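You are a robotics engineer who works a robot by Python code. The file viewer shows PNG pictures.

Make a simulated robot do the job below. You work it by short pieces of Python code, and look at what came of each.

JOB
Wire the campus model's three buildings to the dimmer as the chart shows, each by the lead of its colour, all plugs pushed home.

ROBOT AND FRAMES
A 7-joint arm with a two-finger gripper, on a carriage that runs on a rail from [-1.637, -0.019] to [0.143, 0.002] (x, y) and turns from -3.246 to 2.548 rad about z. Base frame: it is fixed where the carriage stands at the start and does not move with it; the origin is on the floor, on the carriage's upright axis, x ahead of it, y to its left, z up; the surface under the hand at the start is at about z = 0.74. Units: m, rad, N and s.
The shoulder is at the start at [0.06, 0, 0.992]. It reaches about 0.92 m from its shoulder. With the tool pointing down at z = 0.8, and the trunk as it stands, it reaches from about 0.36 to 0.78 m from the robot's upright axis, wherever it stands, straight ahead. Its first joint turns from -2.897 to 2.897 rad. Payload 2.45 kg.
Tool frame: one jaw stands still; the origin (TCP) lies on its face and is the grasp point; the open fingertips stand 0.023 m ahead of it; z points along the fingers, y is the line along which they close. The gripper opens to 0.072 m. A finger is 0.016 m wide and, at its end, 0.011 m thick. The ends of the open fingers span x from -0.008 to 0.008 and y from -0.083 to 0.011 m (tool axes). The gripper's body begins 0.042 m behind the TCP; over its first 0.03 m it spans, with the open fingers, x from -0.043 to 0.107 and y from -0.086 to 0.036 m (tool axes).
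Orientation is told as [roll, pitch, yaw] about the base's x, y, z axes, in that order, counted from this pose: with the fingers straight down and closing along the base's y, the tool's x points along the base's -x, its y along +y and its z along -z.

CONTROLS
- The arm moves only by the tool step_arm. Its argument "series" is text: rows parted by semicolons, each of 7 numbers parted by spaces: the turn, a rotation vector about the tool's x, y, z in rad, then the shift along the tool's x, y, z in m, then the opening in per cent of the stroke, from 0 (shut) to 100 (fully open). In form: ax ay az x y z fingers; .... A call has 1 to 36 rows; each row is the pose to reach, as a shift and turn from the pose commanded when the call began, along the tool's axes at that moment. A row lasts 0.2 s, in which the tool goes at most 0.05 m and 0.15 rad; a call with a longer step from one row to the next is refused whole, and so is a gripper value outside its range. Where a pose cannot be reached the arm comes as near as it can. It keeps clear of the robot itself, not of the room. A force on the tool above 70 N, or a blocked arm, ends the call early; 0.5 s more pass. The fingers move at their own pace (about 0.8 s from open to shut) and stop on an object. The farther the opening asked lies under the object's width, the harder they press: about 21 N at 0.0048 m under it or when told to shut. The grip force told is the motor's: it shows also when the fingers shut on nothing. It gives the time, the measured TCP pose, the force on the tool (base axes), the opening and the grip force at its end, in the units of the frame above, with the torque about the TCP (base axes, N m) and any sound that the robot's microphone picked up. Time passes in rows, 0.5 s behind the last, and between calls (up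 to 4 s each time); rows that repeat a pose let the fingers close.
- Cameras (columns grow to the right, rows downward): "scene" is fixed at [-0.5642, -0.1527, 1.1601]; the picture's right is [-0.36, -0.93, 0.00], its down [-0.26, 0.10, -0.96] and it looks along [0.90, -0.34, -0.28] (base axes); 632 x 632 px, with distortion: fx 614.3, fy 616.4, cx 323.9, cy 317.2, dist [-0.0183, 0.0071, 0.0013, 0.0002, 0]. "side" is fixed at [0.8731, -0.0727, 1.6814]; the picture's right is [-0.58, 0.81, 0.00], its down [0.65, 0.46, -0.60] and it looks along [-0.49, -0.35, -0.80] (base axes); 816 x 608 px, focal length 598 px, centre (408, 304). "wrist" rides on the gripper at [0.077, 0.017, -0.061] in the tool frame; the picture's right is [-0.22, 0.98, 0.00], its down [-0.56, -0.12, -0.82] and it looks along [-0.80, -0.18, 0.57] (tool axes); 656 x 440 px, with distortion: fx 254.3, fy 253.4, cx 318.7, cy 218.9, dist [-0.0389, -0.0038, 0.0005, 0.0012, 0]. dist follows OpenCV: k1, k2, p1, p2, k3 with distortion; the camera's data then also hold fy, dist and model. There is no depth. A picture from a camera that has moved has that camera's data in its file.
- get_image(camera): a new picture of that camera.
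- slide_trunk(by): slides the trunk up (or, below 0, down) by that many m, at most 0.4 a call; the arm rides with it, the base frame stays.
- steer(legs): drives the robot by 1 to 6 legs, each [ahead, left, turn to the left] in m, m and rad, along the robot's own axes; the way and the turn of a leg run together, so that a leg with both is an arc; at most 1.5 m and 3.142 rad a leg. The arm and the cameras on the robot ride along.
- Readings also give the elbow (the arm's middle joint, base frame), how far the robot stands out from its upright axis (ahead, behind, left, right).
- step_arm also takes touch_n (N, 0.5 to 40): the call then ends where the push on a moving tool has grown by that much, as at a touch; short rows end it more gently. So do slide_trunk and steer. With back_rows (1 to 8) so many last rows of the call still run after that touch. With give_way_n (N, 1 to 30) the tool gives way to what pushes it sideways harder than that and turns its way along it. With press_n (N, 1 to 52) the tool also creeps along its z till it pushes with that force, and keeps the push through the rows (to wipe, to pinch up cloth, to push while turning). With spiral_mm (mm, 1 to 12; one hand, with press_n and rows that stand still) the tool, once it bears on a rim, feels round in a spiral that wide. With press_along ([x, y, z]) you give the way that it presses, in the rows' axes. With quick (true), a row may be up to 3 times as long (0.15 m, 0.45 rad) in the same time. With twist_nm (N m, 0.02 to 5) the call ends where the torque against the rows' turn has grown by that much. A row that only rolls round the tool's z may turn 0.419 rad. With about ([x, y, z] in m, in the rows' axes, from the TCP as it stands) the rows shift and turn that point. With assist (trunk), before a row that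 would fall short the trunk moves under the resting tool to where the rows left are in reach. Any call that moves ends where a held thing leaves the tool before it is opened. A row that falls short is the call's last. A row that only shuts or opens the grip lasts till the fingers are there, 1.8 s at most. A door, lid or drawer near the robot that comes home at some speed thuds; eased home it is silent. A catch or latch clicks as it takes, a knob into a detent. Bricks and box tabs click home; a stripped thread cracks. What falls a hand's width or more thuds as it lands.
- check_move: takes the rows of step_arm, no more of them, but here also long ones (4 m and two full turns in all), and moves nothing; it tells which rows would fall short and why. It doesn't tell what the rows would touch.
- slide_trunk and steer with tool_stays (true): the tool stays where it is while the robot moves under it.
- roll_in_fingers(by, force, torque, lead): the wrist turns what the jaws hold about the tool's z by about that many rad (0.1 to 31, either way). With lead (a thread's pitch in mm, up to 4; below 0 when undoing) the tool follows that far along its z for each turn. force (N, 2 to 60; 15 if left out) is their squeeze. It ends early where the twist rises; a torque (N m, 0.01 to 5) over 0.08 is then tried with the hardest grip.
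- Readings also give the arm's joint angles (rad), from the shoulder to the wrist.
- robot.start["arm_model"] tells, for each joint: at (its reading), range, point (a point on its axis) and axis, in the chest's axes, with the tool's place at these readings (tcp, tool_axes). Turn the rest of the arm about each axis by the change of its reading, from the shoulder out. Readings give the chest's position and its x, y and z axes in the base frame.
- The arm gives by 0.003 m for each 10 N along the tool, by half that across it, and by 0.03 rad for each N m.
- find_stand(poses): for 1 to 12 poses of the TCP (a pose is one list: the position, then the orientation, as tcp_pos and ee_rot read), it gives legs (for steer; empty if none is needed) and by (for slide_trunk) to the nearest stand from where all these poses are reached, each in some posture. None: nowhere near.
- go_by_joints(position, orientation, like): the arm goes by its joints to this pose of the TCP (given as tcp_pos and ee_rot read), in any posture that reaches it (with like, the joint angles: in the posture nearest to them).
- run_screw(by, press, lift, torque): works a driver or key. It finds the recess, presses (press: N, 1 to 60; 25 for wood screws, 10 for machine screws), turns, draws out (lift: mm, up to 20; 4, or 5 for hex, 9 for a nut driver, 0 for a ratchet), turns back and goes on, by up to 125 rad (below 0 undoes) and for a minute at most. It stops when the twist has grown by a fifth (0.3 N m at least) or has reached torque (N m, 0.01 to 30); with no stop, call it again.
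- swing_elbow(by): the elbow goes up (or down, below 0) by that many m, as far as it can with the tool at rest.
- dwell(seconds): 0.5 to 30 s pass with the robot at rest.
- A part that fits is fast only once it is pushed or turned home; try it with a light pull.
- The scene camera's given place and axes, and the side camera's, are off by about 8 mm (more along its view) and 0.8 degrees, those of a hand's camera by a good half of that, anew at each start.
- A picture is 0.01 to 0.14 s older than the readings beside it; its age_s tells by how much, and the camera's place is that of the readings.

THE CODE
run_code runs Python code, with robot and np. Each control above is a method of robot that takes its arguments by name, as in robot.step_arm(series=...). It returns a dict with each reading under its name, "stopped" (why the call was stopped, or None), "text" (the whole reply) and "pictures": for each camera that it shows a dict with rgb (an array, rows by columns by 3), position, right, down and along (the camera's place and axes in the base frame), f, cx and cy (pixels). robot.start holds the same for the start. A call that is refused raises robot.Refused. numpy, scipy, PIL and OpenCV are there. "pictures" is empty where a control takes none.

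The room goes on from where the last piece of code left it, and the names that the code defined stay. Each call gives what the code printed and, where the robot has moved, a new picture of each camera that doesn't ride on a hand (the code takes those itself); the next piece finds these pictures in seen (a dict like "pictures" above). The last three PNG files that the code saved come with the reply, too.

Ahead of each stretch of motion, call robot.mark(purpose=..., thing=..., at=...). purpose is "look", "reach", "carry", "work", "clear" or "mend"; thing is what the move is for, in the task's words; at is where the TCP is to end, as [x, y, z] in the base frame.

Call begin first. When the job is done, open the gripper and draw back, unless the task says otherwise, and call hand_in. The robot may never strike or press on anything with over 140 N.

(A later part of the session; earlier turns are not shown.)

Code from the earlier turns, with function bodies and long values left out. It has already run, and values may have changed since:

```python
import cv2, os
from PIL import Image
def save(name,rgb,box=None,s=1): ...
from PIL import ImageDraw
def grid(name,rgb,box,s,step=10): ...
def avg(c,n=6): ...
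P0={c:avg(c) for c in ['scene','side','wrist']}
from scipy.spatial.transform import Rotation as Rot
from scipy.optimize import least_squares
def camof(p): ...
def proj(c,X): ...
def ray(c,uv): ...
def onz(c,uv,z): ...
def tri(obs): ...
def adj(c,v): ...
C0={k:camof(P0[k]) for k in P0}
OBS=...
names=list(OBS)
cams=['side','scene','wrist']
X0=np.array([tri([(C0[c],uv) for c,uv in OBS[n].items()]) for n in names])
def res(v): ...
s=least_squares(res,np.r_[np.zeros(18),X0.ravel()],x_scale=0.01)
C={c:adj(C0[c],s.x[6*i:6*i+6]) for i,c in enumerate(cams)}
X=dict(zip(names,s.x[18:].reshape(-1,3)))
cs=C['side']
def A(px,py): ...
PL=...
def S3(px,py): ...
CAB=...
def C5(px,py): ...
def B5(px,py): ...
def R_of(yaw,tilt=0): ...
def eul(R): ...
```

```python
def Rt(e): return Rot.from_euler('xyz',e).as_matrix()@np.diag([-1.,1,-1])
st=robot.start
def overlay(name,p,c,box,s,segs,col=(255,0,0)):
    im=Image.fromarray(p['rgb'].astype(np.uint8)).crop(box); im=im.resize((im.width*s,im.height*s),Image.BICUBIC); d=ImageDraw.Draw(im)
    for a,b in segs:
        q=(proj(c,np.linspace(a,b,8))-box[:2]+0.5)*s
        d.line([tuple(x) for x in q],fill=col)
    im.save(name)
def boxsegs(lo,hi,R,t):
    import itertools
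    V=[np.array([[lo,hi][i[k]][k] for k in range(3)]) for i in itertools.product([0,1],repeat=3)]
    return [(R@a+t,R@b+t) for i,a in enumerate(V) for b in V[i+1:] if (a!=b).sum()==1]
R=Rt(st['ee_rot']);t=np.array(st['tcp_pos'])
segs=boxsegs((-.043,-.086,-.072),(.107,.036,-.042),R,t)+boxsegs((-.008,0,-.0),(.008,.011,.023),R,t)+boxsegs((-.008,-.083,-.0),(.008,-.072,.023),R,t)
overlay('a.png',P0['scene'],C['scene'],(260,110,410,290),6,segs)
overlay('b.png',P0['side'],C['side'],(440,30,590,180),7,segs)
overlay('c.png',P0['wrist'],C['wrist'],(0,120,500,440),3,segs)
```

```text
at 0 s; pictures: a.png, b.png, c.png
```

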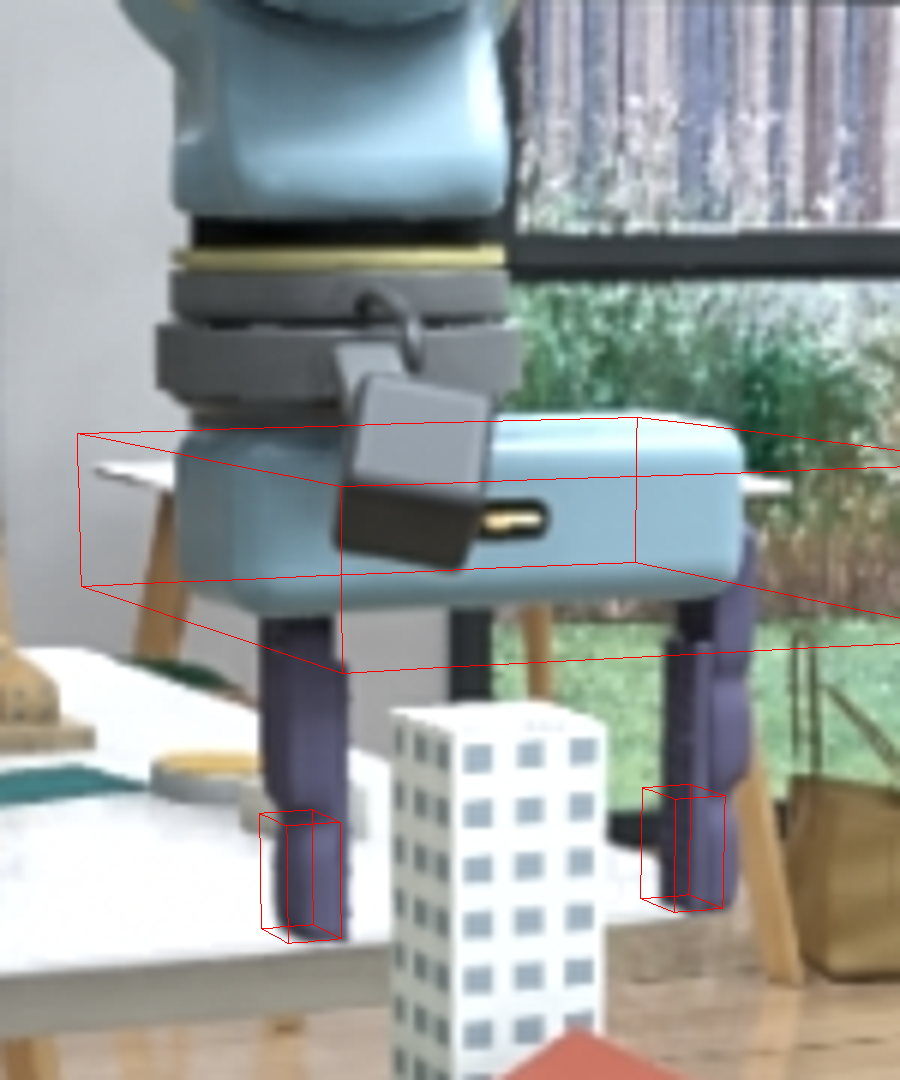

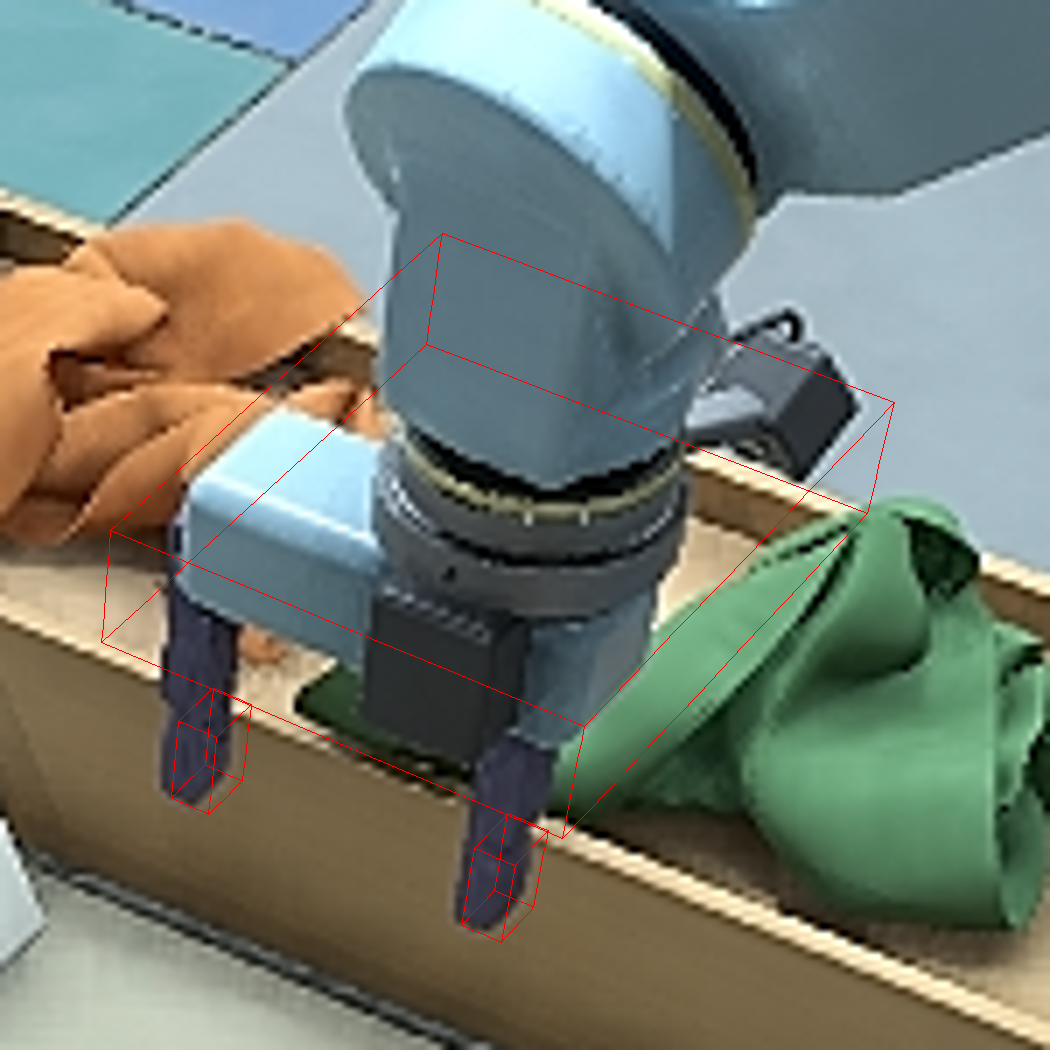

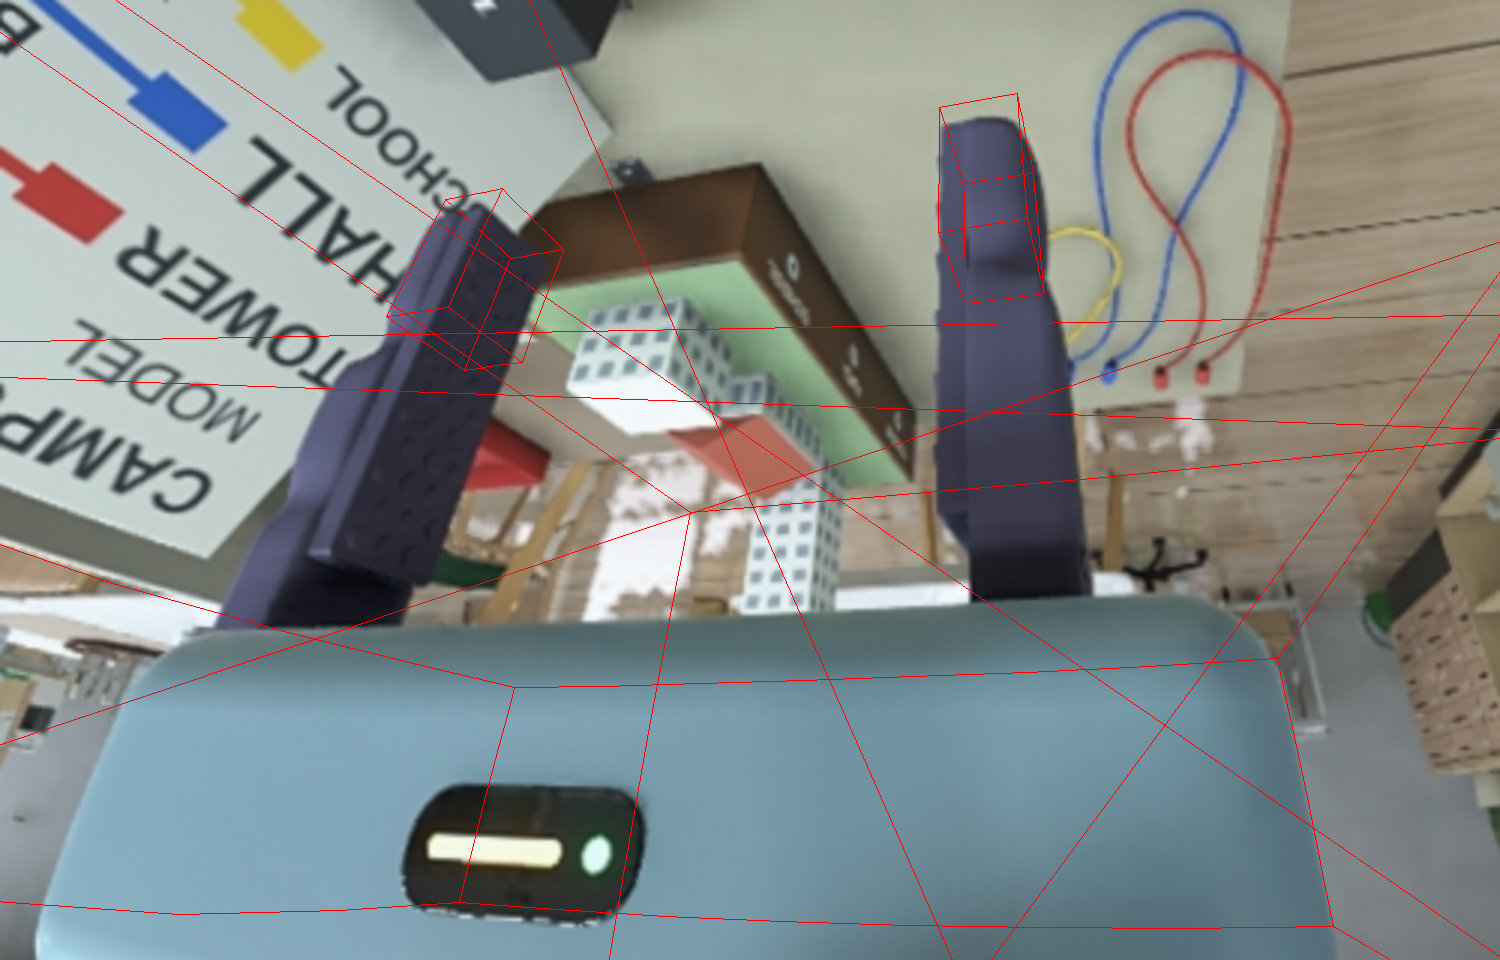

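```python
AM=robot.start['arm_model']
q0=np.array(AM['at']);AP=np.array(AM['point']);AX=np.array(AM['axis']);AX/=np.linalg.norm(AX,axis=1)[:,None];RG=np.array(AM['range'])
def fk(q,allp=False):
    R=np.eye(3);t=np.zeros(3);pts=[]
    for i in range(7):
        pts.append(R@AP[i]+t)
        Ri=Rot.from_rotvec(AX[i]*(q[i]-q0[i])).as_matrix(); t=t+R@(AP[i]-Ri@AP[i]); R=R@Ri
    o=(R@np.array(AM['tcp'])+t,R@np.array(AM['tool_axes']).T)
    return o+(np.array(pts),) if allp else o
def ik(p,R,stand,qi):
    Rc=Rot.from_euler('z',stand[2]).as_matrix(); pc=Rc.T@(np.array(p)-[stand[0],stand[1],0.9924+stand[3]]); Rr=Rc.T@R
    def f(q):
        a,b=fk(q); return np.r_[(a-pc)*1000,Rot.from_matrix(b.T@Rr).as_rotvec()*300,(q-qi)*0.3]
    s=least_squares(f,np.clip(qi,RG[:,0]+1e-3,RG[:,1]-1e-3),bounds=(RG[:,0],RG[:,1]))
    return s.x,np.linalg.norm(s.fun[:6])
def R_of(yaw,tilt=0,roll=0):
    return Rot.from_euler('z',yaw).as_matrix()@Rot.from_euler('x',-roll).as_matrix()@Rot.from_euler('y',-tilt).as_matrix()@np.diag([-1.,1,-1])
tl=np.radians(20)
seq=[('Y1',(0.688,-0.50,0.765),-0.39),('D1',(0.187,-0.57,0.798),-1.555),('Y2',(0.70,-0.47,0.765),-0.2),('S',(0.432,-0.565,0.798),-1.555),('B1',(0.675,-0.41,0.765),-0.2),('D3',(0.066,-0.57,0.798),-1.555),('B2',(0.68,-0.37,0.765),-0.2),('H',(0.557,-0.565,0.798),-1.555),('R1',(0.705,-0.325,0.765),0),('D2',(0.126,-0.57,0.798),-1.555),('R2',(0.705,-0.285,0.765),0),('T',(0.682,-0.565,0.798),-1.555)]
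for stand in [(0.14,0.002,0,0),(0.14,0.002,-0.5,0)]:
    q=q0.copy();print(stand)
    for n,p,y in seq:
        q,e=ik(p,R_of(y,tl),stand,q); print(n,q.round(2),round(e,2))
poses=[list(np.r_[p,eul(R_of(y,tl))]) for n,p,y in seq]
print(robot.find_stand(poses=poses)['text'])
```

```text
(0.14, 0.002, 0, 0)
Y1 [ 0.85  1.13  0.03  1.21  0.11  0.59 -0.81] 0.0
D1 [ 1.53  0.83 -0.09  1.83  0.47  0.18 -0.57] 0.0
Y2 [ 0.86  1.11  0.11  1.25  0.07  0.59 -0.96] 0.0
S [ 0.85  0.95 -0.45  1.65  0.55  0.39 -0.2 ] 0.0
B1 [ 0.85  1.    0.13  1.55  0.17  0.37 -0.93] 0.0
D3 [ 1.82  0.86 -0.02  1.76  0.46  0.25 -0.83] 0.0
B2 [ 0.79  0.96  0.13  1.65  0.23  0.28 -0.89] 0.0
H [ 0.66  1.09 -0.56  1.36  0.38  0.62  0.09] 0.0
R1 [ 0.81  0.97  0.26  1.66 -0.07  0.29 -0.77] 0.0
D2 [ 1.72  0.84  0.01  1.81  0.27  0.18 -0.51] 0.0
R2 [ 0.74  0.94  0.24  1.75 -0.01  0.21 -0.71] 0.0
T [ 0.67  1.26 -0.4   0.85 -0.07  0.95  0.45] 0.0
(0.14, 0.002, -0.5, 0)
Y1 [ 0.33  1.09  0.06  1.3   0.08  0.51 -0.73] 0.0
D1 [ 1.06  0.79 -0.03  1.94  0.41  0.08 -0.47] 0.0
Y2 [ 0.35  1.08  0.15  1.33  0.    0.51 -0.84] 0.0
S [ 0.33  0.91 -0.4   1.74  0.51  0.31 -0.11] 0.0
B1 [ 0.33  0.98  0.16  1.61  0.1   0.31 -0.8 ] 0.0
D3 [ 1.38  0.82  0.07  1.87  0.35  0.15 -0.7 ] 0.0
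B2 [ 0.26  0.95  0.15  1.7   0.14  0.23 -0.73] 0.0
H [ 0.12  1.04 -0.52  1.45  0.34  0.55  0.17] 0.0
R1 [ 0.27  0.96  0.27  1.7  -0.13  0.25 -0.64] 0.0
D2 [ 1.25  0.8   0.06  1.92  0.18  0.09 -0.39] 0.0
R2 [ 0.19  0.93  0.24  1.78 -0.09  0.17 -0.57] 0.0
T [ 0.11  1.21 -0.39  0.97 -0.08  0.88  0.51] 0.0
legs: [[0.1404, 0.0016, 0.0]]
by: 0.0
at 0 s; pictures: scene, side
```

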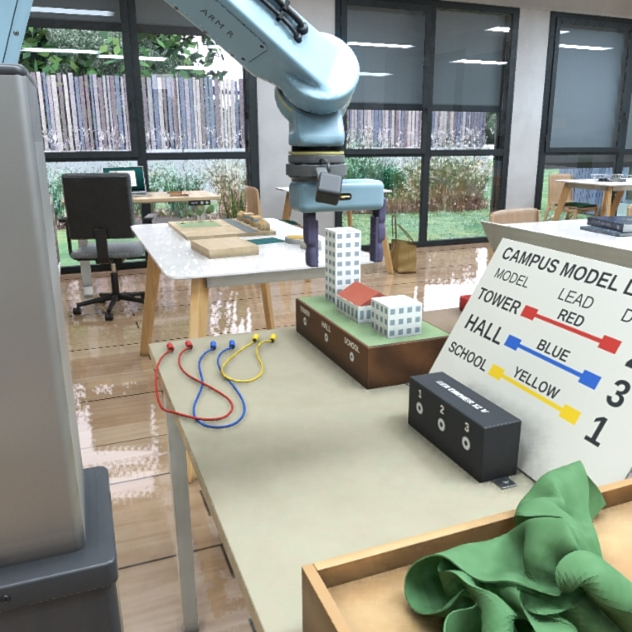

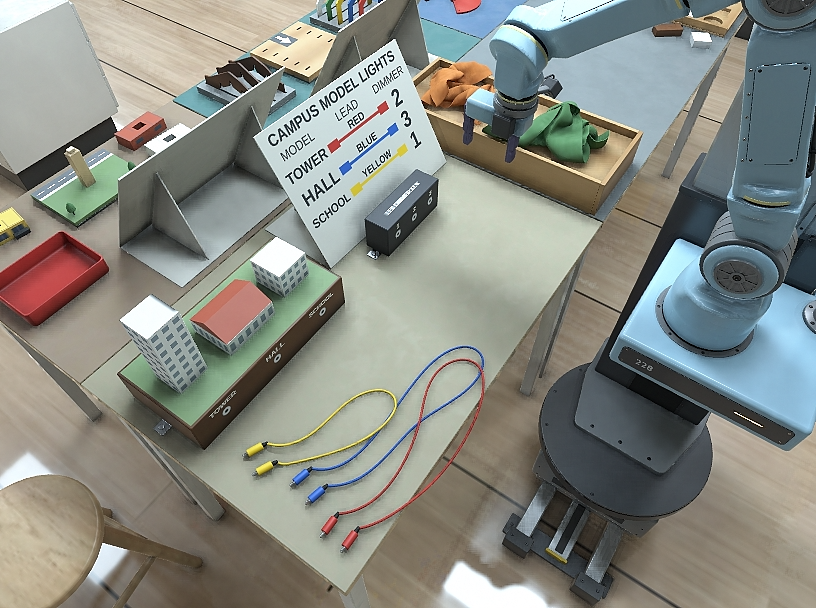

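```python
from scipy.interpolate import CubicSpline, PchipInterpolator
from scipy.spatial.transform import Slerp
LAST=dict(r=robot.start); LOG=[]
def cur():
    r=LAST['r']; return np.array(r['tcp_pos'],float),Rt(r['ee_rot'])
def note(r,show=True):
    LAST['r']=r; LOG.append({k:v for k,v in r.items() if k!='pictures'})
    if show:
        print({k:r.get(k) for k in ['t','stopped','tcp_pos','ee_rot','force','torque','gripper_width','gripper_force','joint angles']})
        ex=[l for l in r['text'].split('\n') if not l.startswith(('t:','tcp_pos','ee_rot','force:','torque','gripper_','joint angles','elbow','trunk travel','robot x','stands out','chest '))]
        if ex: print('  >>',ex)
    return r
def rows_of(poses,base=None):
    p0,R0=base if base is not None else cur()
    return '; '.join(' '.join('%.5f'%x for x in np.r_[Rot.from_matrix(R0.T@R).as_rotvec(),R0.T@(p-p0)])+' %.1f'%g for p,R,g in poses)
def path(pts,R1,g0,g1,vmax=0.04,wmax=0.11,rot=(0,1),gr=(0,1),base=None,nmin=3,ease=0.3):
    """smooth B-spline through control points pts (last = goal), eased"""
    from scipy.interpolate import BSpline
    p0,R0=base if base is not None else cur()
    cp=np.array([p0]+[np.array(p,float) for p in pts]); k=min(3,len(cp)-1)
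    kn=np.r_[np.zeros(k),np.linspace(0,1,len(cp)-k+1),np.ones(k)]
    u=np.linspace(0,1,600); Q=BSpline(kn,cp,k)(u); s=np.r_[0,np.cumsum(np.linalg.norm(np.diff(Q,axis=0),axis=1))]; L=max(s[-1],1e-9)
    rv=Rot.from_matrix(R0.T@R1).as_rotvec()
    def sm(x,a,b):
        x=np.clip((x-a)/(b-a),0,1); return 0.5*x+0.5*x*x*(3-2*x)
    for n in range(nmin,37):
        tt=(np.arange(n)+0.5)/n; v=np.minimum(1,np.minimum(tt,1-tt)/ease); f=np.cumsum(v)/v.sum()
        Pp=np.c_[[np.interp(f*L,s,Q[:,i]) for i in range(3)]].T; fr=sm(f,*rot)
        if np.linalg.norm(np.diff(np.r_[[p0],Pp],axis=0),axis=1).max()<=vmax and np.abs(np.diff(np.r_[0,fr])).max()*np.linalg.norm(rv)<=wmax: break
    return [(Pp[i],R0@Rot.from_rotvec(rv*fr[i]).as_matrix(),g0+(g1-g0)*sm(f[i],*gr)) for i in range(n)]
def go(poses,base=None,**kw): return note(robot.step_arm(series=rows_of(poses,base),**kw))
VIEWS={'v0':dict(P0['wrist'],tcp=np.array(st['tcp_pos']),Rt=Rt(st['ee_rot']))}
def snap(name,n=4):
    p=avg('wrist',n); p['tcp'],p['Rt']=cur(); VIEWS[name]=p
    c=camof(p); print(name,'cam in tool',p['Rt'].T@(c['t']-p['tcp']),Rot.from_matrix(p['Rt'].T@c['R']).as_rotvec())
    return p
ZT=0.741
def grasp_pose(c,yaw,tilt,roll=0,rad=0.007,gap=0.001,back=0.002,clear=0.001):
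    R=R_of(yaw,tilt,roll); f=np.array([np.cos(yaw),np.sin(yaw),0])
    low=max(-(R@np.array([x,y,0.023]))[2] for x in (-.008,.008) for y in (0,0.006,-0.03))
    z=ZT+clear+low
    g=np.array(c)-back*f; yy=-(rad+gap)
    gz=(g[2]-z-R[2,1]*yy)/R[2,2]
    return g-R@np.array([0,yy,gz]),R
pg,Rg=grasp_pose((0.6905,-0.512,0.748),np.radians(-22.5),np.radians(19),gap=0.004)
pre=pg+np.array([-0.012,0.012,0.05]); print(pg,pre)
robot.mark(purpose='reach',thing='yellow lead, first plug',at=list(pre))
note(robot.steer(legs=[[0.14,0,0]]))
snap('v1')
ps=path([(0.45,-0.42,1.0),(0.64,-0.46,0.89),pre],Rg,100,38,vmax=0.045)
print(len(ps)); print(robot.check_move(series=rows_of(ps))['text'])
```

```text
[ 0.687  -0.4987  0.7664] [ 0.675  -0.4867  0.8164]
{'t': 1.5, 'stopped': None, 'tcp_pos': [0.2525, -0.3997, 1.046], 'ee_rot': [-0.001, 0.0, 0.003], 'force': [0.9, -0.1, 0.1], 'torque': [-0.01, -0.03, 0.04], 'gripper_width': 0.0718, 'gripper_force': 0.1, 'joint angles': [1.531, 0.201, 0.113, 1.983, -0.333, 1.124, -1.709]}
v1 cam in tool [ 0.0759  0.0171 -0.0615] [-0.6801 -0.8519  1.6368]
16
every row is in reach
at 1 s; pictures: scene, side
```

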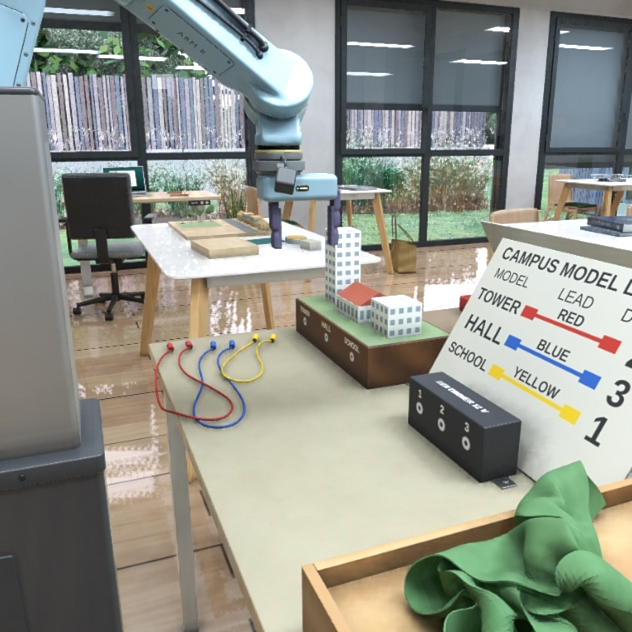

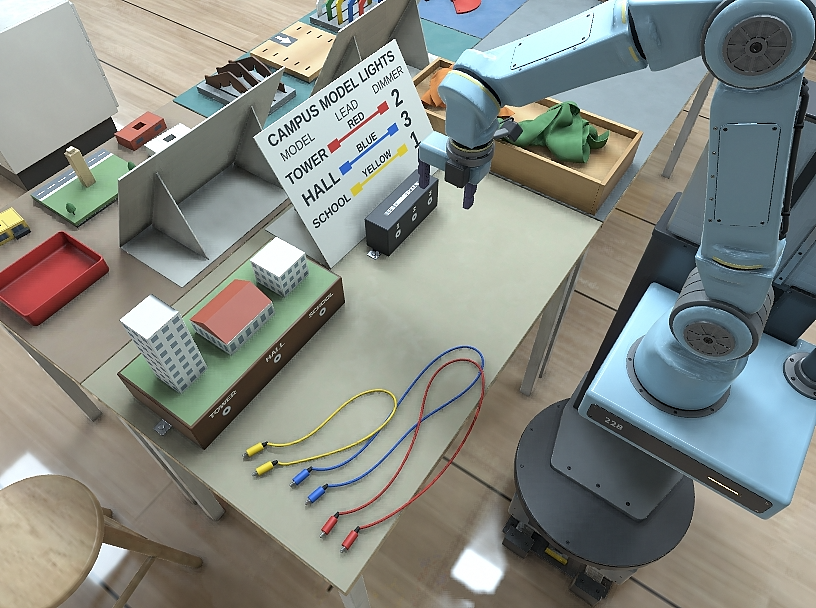

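```python
go(ps); print(pre,eul(Rg))
p=snap('v2'); save('a.png',p['rgb'],s=2); grid('b.png',p['rgb'],(220,50,440,220),6)
```

```text
{'t': 5.2, 'stopped': None, 'tcp_pos': [0.6762, -0.4877, 0.8168], 'ee_rot': [0.002, -0.33, -0.392], 'force': [-1.0, 0.3, -0.1], 'torque': [0.01, 0.01, 0.02], 'gripper_width': 0.028, 'gripper_force': 0.0, 'joint angles': [0.887, 1.012, 0.101, 1.286, -0.054, 0.639, -0.702]}
  >> ["joints allow a turn about the tool's z of: [4.538, -2.793]"]
[ 0.675  -0.4867  0.8164] [ 0.     -0.3316 -0.3927]
v2 cam in tool [ 0.0763  0.0178 -0.0625] [-0.681  -0.8516  1.6359]
at 5 s; pictures: scene, side, a.png, b.png
```

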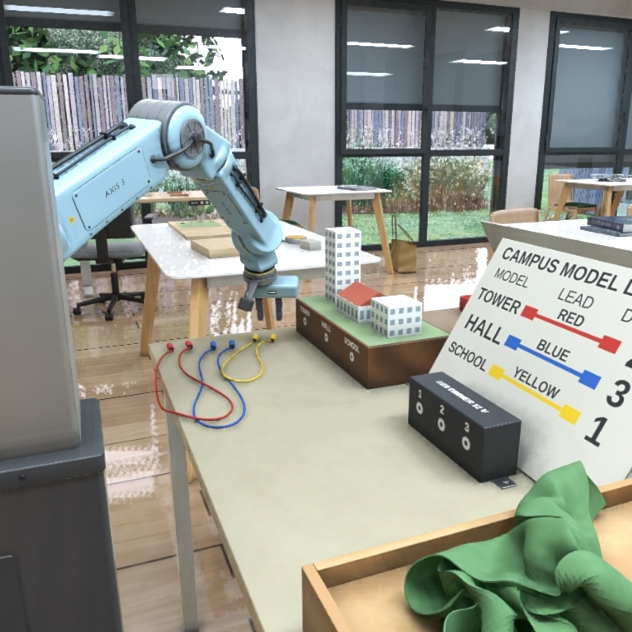

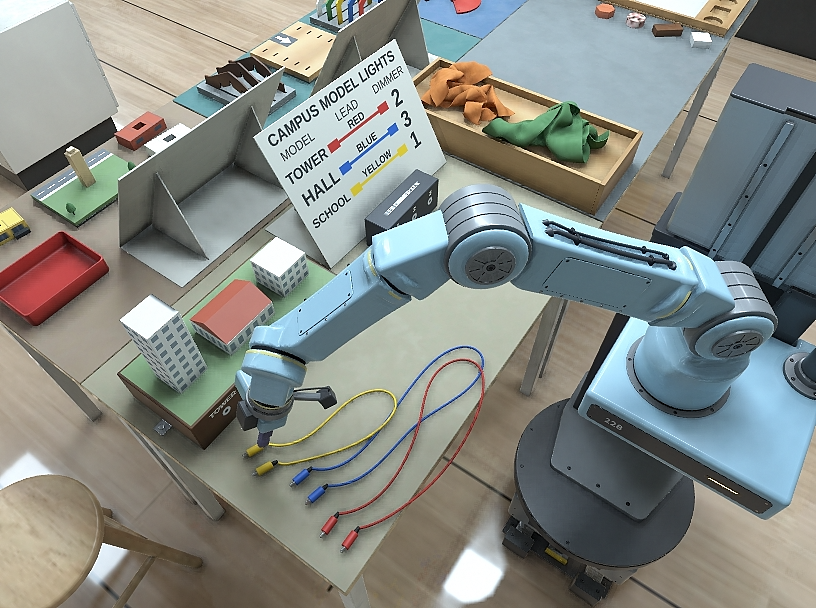

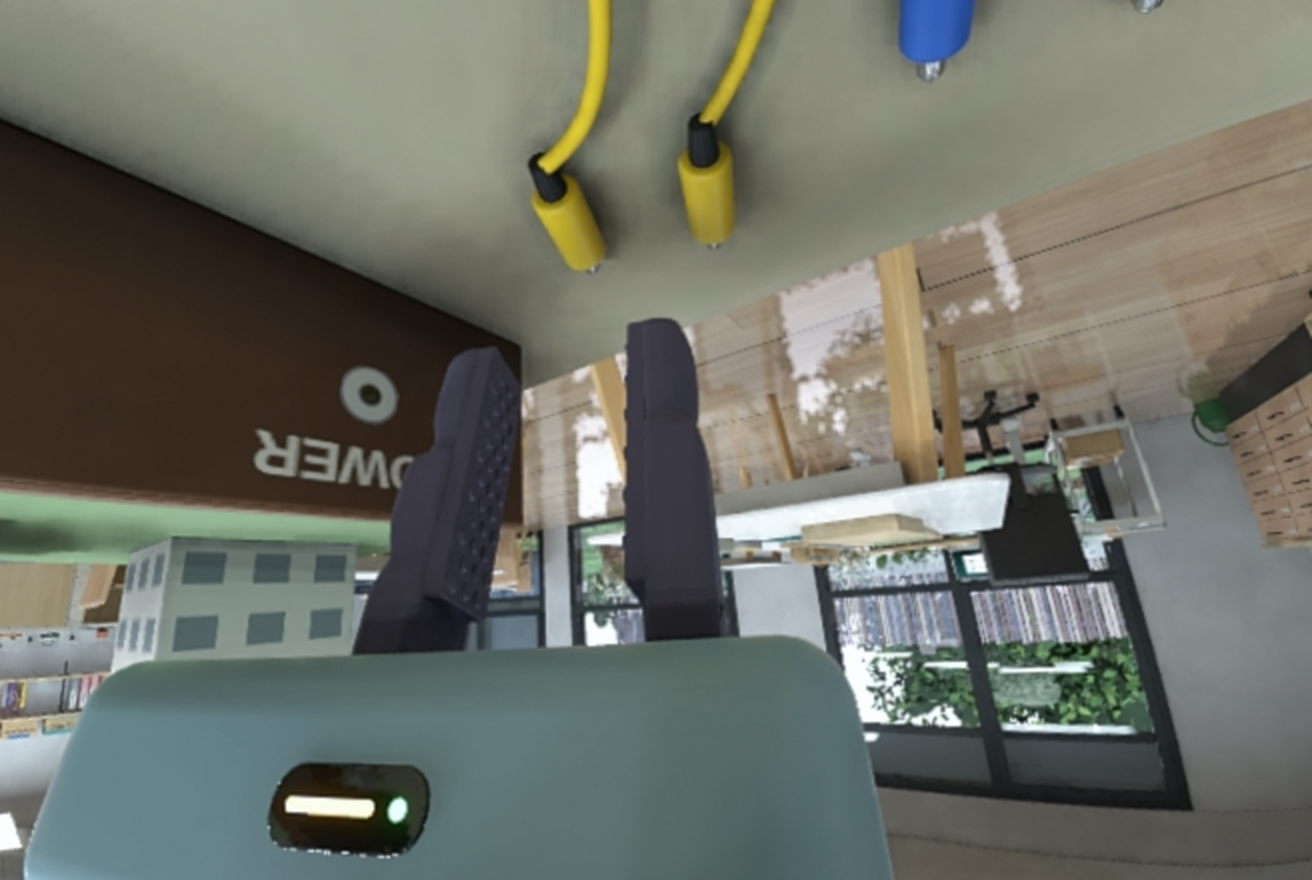

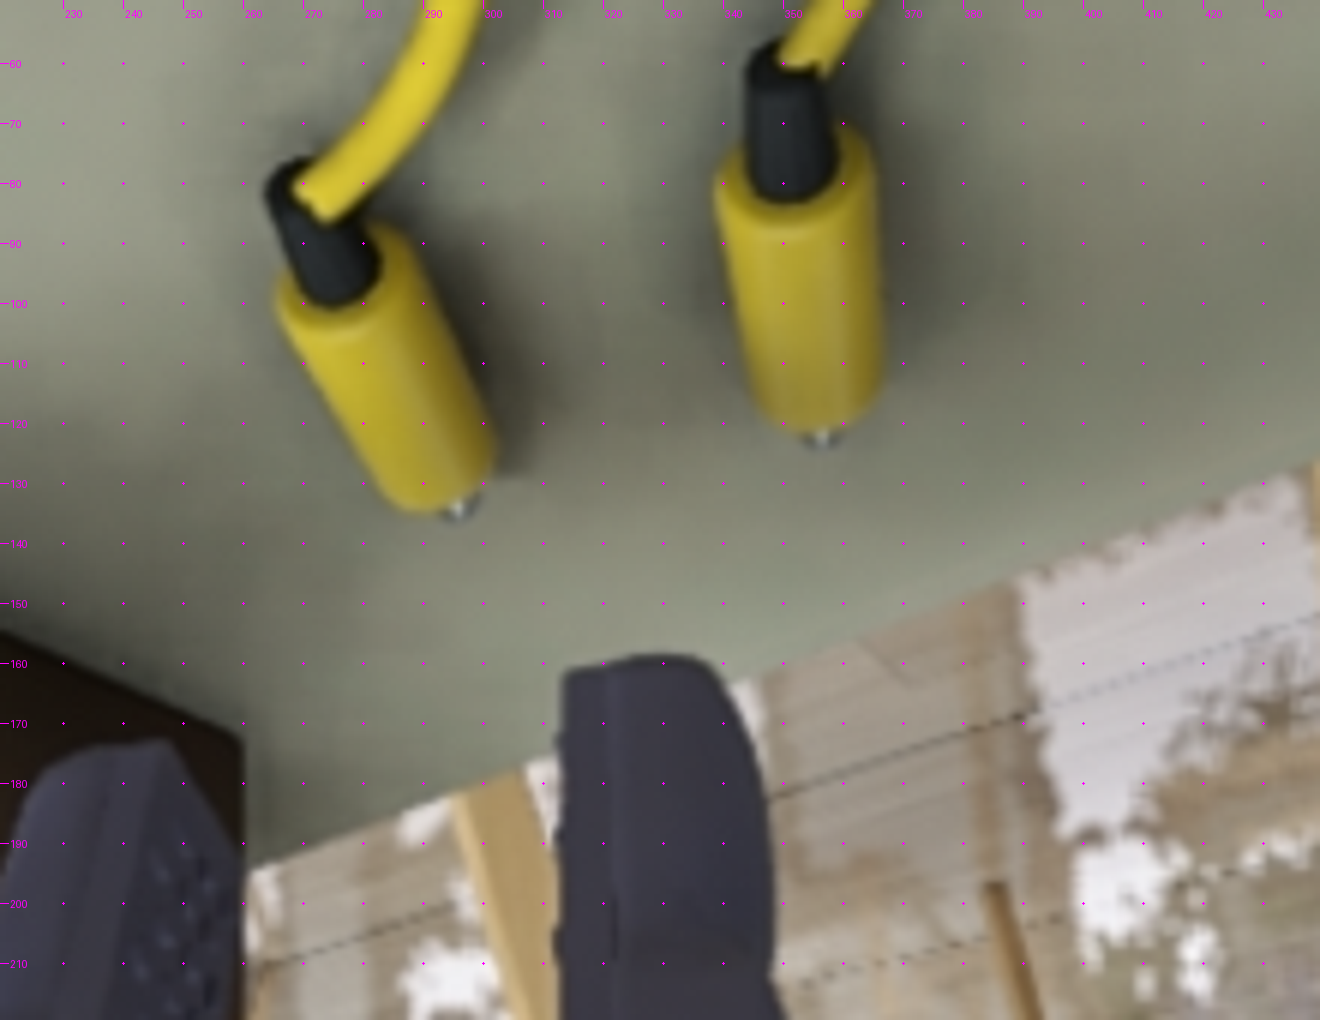

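```python
from scipy.ndimage import gaussian_filter, map_coordinates
FN=np.array([-0.016,1,0]);FN/=np.linalg.norm(FN); FU=np.array([FN[1],-FN[0],0]); FZ=np.array([0,0,1.])
def rays(c,uv):
    K=np.array([[c['fx'],0,c['cx']-0.5],[0,c['fy'],c['cy']-0.5],[0,0,1]])
    n=cv2.undistortPointsIter(uv.reshape(-1,1,2).astype(float),K,c['dist'],None,None,(3,30,1e-9))[:,0]
    d=np.c_[n,np.ones(len(n))]@c['R'].T; return d/np.linalg.norm(d,axis=1)[:,None]
def ringfit(img,c,Xc,search=6,ro=0.0075,ri=0.003,dbg=None):
    g=img.astype(float).mean(2); uv0=proj(c,Xc)[0]
    e=proj(c,np.array([Xc+1.35*ro*(np.cos(a)*FU+np.sin(a)*FZ) for a in np.linspace(0,6.28,24)]))
    h=np.ceil(np.abs(e-uv0).max(0)).astype(int)+2
    ss=4
    gx,gy=np.meshgrid(np.arange(-(h[0]+3)*ss,(h[0]+3)*ss+1)/ss,np.arange(-(h[1]+3)*ss,(h[1]+3)*ss+1)/ss)
    d=rays(c,np.c_[gx.ravel(),gy.ravel()]+uv0); Q=c['t']+d*(((Xc-c['t'])@FN)/(d@FN))[:,None]-Xc
    rr=np.linalg.norm(Q,axis=1).reshape(gx.shape); gr=np.hypot(*np.gradient(rr))+1e-9
    def tmpl(ro,ri,sg): return gaussian_filter(np.clip((ro-rr)/gr+.5,0,1)*np.clip((rr-ri)/gr+.5,0,1),abs(sg)*ss)
    m=(rr<1.3*ro)|(cv2.dilate((rr<ro).astype(np.uint8),np.ones((9,9)))>0); m[1::2]=False; m[:,1::2]=False
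    def f(v,T=None):
        T=tmpl(v[2]*1e-3,v[3]*1e-3,v[4]) if T is None else T
        I=map_coordinates(g,[gy[m]+uv0[1]+v[1],gx[m]+uv0[0]+v[0]],order=1,mode='nearest')
        Aa=np.c_[T[m],np.ones(m.sum())]; k=np.linalg.lstsq(Aa,I,rcond=None)[0]
        return (Aa@k-I)/(I.std()+1e-6) if k[0]>0 else np.ones(len(I))
    T=tmpl(ro,ri,0.8); best=min(((np.mean(f([a,b],T)**2),a,b) for a in np.arange(-search,search+.1,1) for b in np.arange(-search,search+.1,1)))
    s=least_squares(lambda v:f(v+[0,0,0,0,0]),[best[1]+.01,best[2]+.01,ro*1e3,ri*1e3,0.8],diff_step=None,x_scale=1,method='trf',jac='3-point')
    return uv0+s.x[:2],s.x[2:],np.sqrt(np.mean(s.fun**2))
HE=s.x[12:18].copy()
def wc(name): return adj(camof(VIEWS[name]),HE)
RO={}
for n in ['T','H','S','D1','D2','D3']:
    for vn in ['side','scene','v0','v1','v2']:
        c=C[vn] if vn in C else wc(vn); img=(P0[vn] if vn in C else VIEWS[vn])['rgb']
        u=proj(c,X[n])[0]
        if ((X[n]-c['t'])@c['R'][:,2]<0.02) or not(12<u[0]<img.shape[1]-12 and 12<u[1]<img.shape[0]-12): continue
        uv,par,e=ringfit(img,c,X[n],search=3 if vn!='v2' else 10); print(n,vn,uv.round(2),(uv-u).round(2),par.round(2),round(e,2)); RO[n,vn]=uv
grid('a.png',VIEWS['v1']['rgb'],(60,0,460,280),3)
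grid('b.png',VIEWS['v2']['rgb'],(120,150,280,290),7)
```

```text
T side [226.18 410.22] [ 0.01 -0.13] [8.88 3.74 0.41] 0.18
T scene [304.52 320.77] [-0.03  0.06] [9.15 3.95 0.81] 0.19
T v0 [298.76 259.82] [-0.15  0.12] [9.37 2.89 0.73] 0.22
T v1 [282.05 235.87] [-0.43 -0.24] [10.07  4.12  1.21] 0.18
T v2 [184.64 196.94] [-3.52  2.8 ] [9.11 3.57 1.12] 0.12
H side [276.92 357.82] [ 0.08 -0.01] [8.95 3.76 0.37] 0.21
H scene [325.8  336.92] [-0.11  0.21] [9.04 3.31 0.81] 0.13
H v0 [284.16 238.27] [0.17 0.16] [9.78 2.02 0.84] 0.19
H v1 [261.21 205.1 ] [-0.21 -0.3 ] [9.03 3.43 0.83] 0.13
S side [322.19 311.16] [-0.09  0.02] [8.87 3.87 0.4 ] 0.22
S scene [351.32 356.24] [0.07 0.27] [8.99 3.28 0.75] 0.18
S v0 [263.84 208.57] [0.08 0.24] [9.17 3.04 0.66] 0.17
S v1 [230.84 160.32] [-0.24 -0.04] [9.   3.61 0.82] 0.16
D1 side [397.69 233.19] [-0.01 -0.1 ] [9.05 3.52 0.4 ] 0.27
D1 scene [419.04 407.55] [-0.14  0.18] [8.72 3.48 0.6 ] 0.17
D1 v0 [191.64 101.36] [0.21 0.06] [8.9  3.66 0.71] 0.13
D2 side [414.03 216.37] [-0.13 -0.04] [9.35 3.08 0.35] 0.32
D2 scene [440.82 424.08] [-0.29  0.01] [8.95 3.51 0.7 ] 0.13
D2 v0 [161.27  55.54] [0.21 0.12] [8.9  3.62 0.68] 0.15
D3 side [429.56 200.32] [-0.07 -0.21] [8.9  3.57 0.39] 0.34
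D3 scene [465.45 442.76] [-0.11  0.11] [8.92 3.51 0.68] 0.13
at 5 s; pictures: a.png, b.png
```

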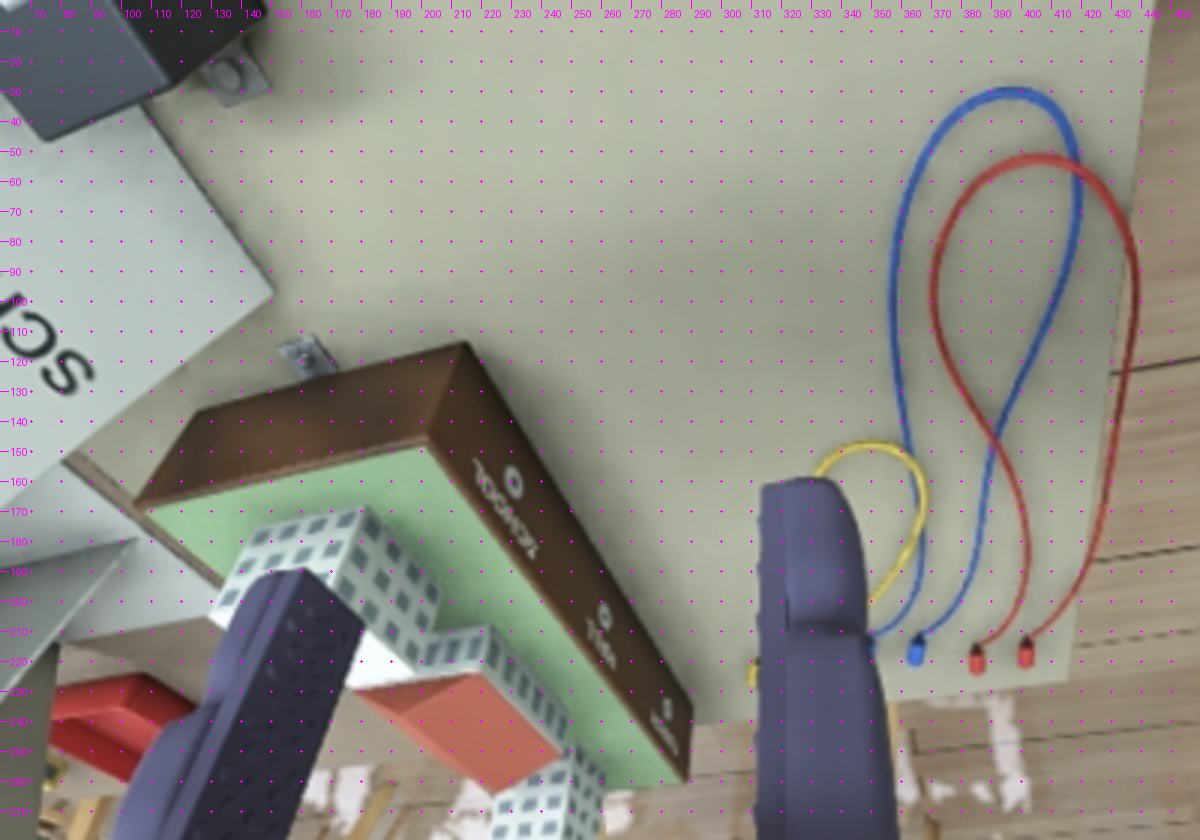

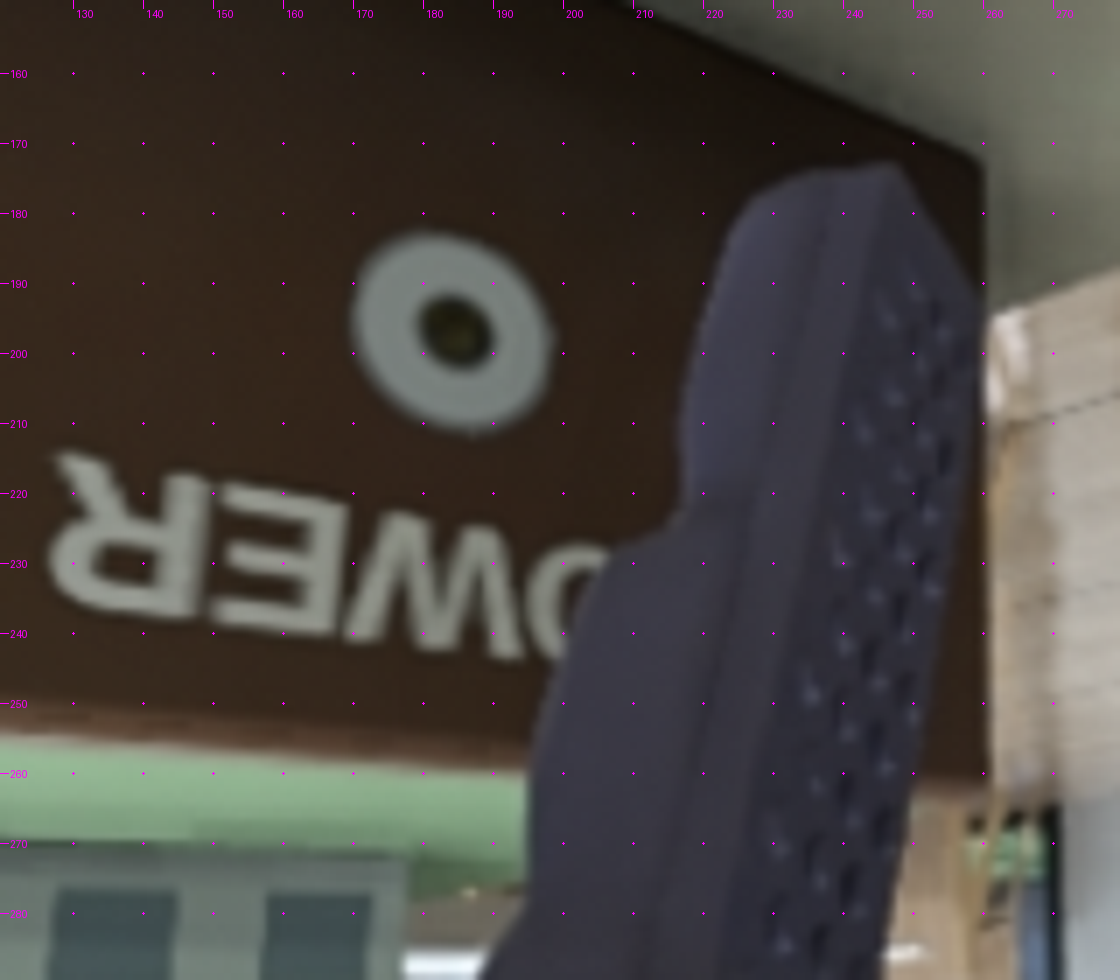

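```python
grid('a.png',VIEWS['v0']['rgb'],(130,170,200,230),14,5)
grid('b.png',VIEWS['v2']['rgb'],(215,150,355,220),9,5)
def cscore(img,col):
    im=img.astype(float)+8; r,g,b=im[...,0],im[...,1],im[...,2]; s=r+g+b
    return {'Y':((r+g)/2-b)/s,'B':(b-(r+g)/2)/s,'R':(r-(g+b)/2)/s}[col]
def axis_of(yaw,pit): return np.array([np.cos(yaw)*np.cos(pit),np.sin(yaw)*np.cos(pit),np.sin(pit)])
def circ(cen,a,r,n=40):
    u=np.cross(a,[0,0,1.]);u/=np.linalg.norm(u);v=np.cross(a,u);t=np.linspace(0,2*np.pi,n,endpoint=False)
    return cen+r*(np.outer(np.cos(t),u)+np.outer(np.sin(t),v))
from scipy.spatial import ConvexHull
def hull(c,cen,a,parts):
    Q=proj(c,np.vstack([circ(cen+a*x,a,r) for x,r in parts])); return ConvexHull(Q)
def sdist(h,pts): return (pts@h.equations[:,:2].T+h.equations[:,2]).max(1)
def bodyparts(r,L,ch=0.0007): return [(-L/2,r-ch),(-L/2+ch,r),(L/2-ch,r),(L/2,r-ch)]
def edgepts(img,c,cen,a,col,r,L,w=5,excl=None):
    # edge points along the normals of the predicted outline
    h=hull(c,cen,a,bodyparts(r,L)); V=h.points[h.vertices]; V=np.r_[V,V[:1]]
    sl=np.r_[0,np.cumsum(np.linalg.norm(np.diff(V,axis=0),axis=1))]; ss=np.arange(0,sl[-1],1.0)
    Pp=np.c_[np.interp(ss,sl,V[:,0]),np.interp(ss,sl,V[:,1])]
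    N=h.equations[(Pp@h.equations[:,:2].T+h.equations[:,2]).argmax(1),:2]
    hb=hull(c,cen,a,[(-L/2,0.0045),(-L/2-0.010,0.004)])
    im=img.astype(float); rr,g,b=im[...,0],im[...,1],im[...,2]
    sc={'Y':(rr+g)/2-b,'B':b-(rr+g)/2,'R':rr-(g+b)/2}[col]
    out=[];tt=np.arange(-w,w+.01,0.2)
    for p,n in zip(Pp,N):
        if sdist(hb,p[None])[0]<1.5: continue
        if not(3<p[0]<img.shape[1]-3 and 3<p[1]<img.shape[0]-3): continue
        if excl is not None and excl[int(p[1]),int(p[0])]: continue
        q=p+np.outer(tt,n); v=map_coordinates(sc,[q[:,1],q[:,0]],order=1,mode='nearest'); d=-np.gradient(gaussian_filter(v,3))
        i=d.argmax()
        if 0<i<len(tt)-1 and d[i]>1.2: out.append(q[i])
    return np.array(out)
def drawplug(name,img,c,items,s=7,pad=25):
    allp=np.vstack([proj(c,cen) for cen,*_ in items]); box=tuple(int(x) for x in np.r_[allp.min(0)-pad*1.6,allp.max(0)+pad*1.6])
    im=Image.fromarray(img).crop(box);im=im.resize((im.width*s,im.height*s),Image.BICUBIC);d=ImageDraw.Draw(im)
    for cen,a,r,L,E in items:
        for parts,colr in [(bodyparts(r,L),(255,0,255)),([(-L/2,0.0042),(-L/2-0.009,0.0033)],(0,255,255)),([(L/2,0.0027),(L/2+0.009,0.0027)],(0,255,0))]:
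            h=hull(c,cen,a,parts);V=(h.points[h.vertices]-box[:2]+.5)*s;d.line([tuple(v) for v in np.r_[V,V[:1]]],fill=colr)
        if E is not None:
            for e in (E-box[:2]+.5)*s: d.ellipse([e[0]-1,e[1]-1,e[0]+1,e[1]+1],fill=(255,255,255))
    im.save(name)
def plugfit(img,c,col,cen,yaw,z=None,r=None,L=None,w0=7):
    v=np.r_[cen[:2]*1e3,yaw*50,(r or 0.007)*1e3,(L or 0.026)*1e3]
    un=lambda v:(np.r_[v[:2]*1e-3,z],axis_of(v[2]/50,0),r or v[3]*1e-3,L or v[4]*1e-3)
    for w in (w0,4,2.5,2):
        ce,a,r_,L_=un(v); E=edgepts(img,c,ce,a,col,r_,L_,w)
        s=least_squares(lambda v:sdist(hull(c,*un(v)[:2],bodyparts(*un(v)[2:])),E),v,loss='soft_l1',f_scale=0.4,diff_step=1e-5); v=s.x
    return un(v)+(E,),v[2]/50,np.sqrt(np.mean(s.fun**2))
items=[]
for n,y in [('Y1',-0.39),('Y2',-0.39)]:
    it,yaw,e=plugfit(VIEWS['v2']['rgb'],wc('v2'),'Y',X[n],y,z=0.748); items.append(it); print(n,it[0],np.degrees(yaw),it[2:4],e)
drawplug('c.png',VIEWS['v2']['rgb'],wc('v2'),items)
```

```text
Y1 [ 0.6904 -0.5129  0.748 ] -21.95089731216976 (np.float64(0.006396641800259912), np.float64(0.026850146830806856)) 0.10900460362049563
Y2 [ 0.7053 -0.4763  0.748 ] -22.027317784483543 (np.float64(0.0064212208718394045), np.float64(0.026764100959089522)) 0.11980494819719587
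at 5 s; pictures: a.png, b.png, c.png
```

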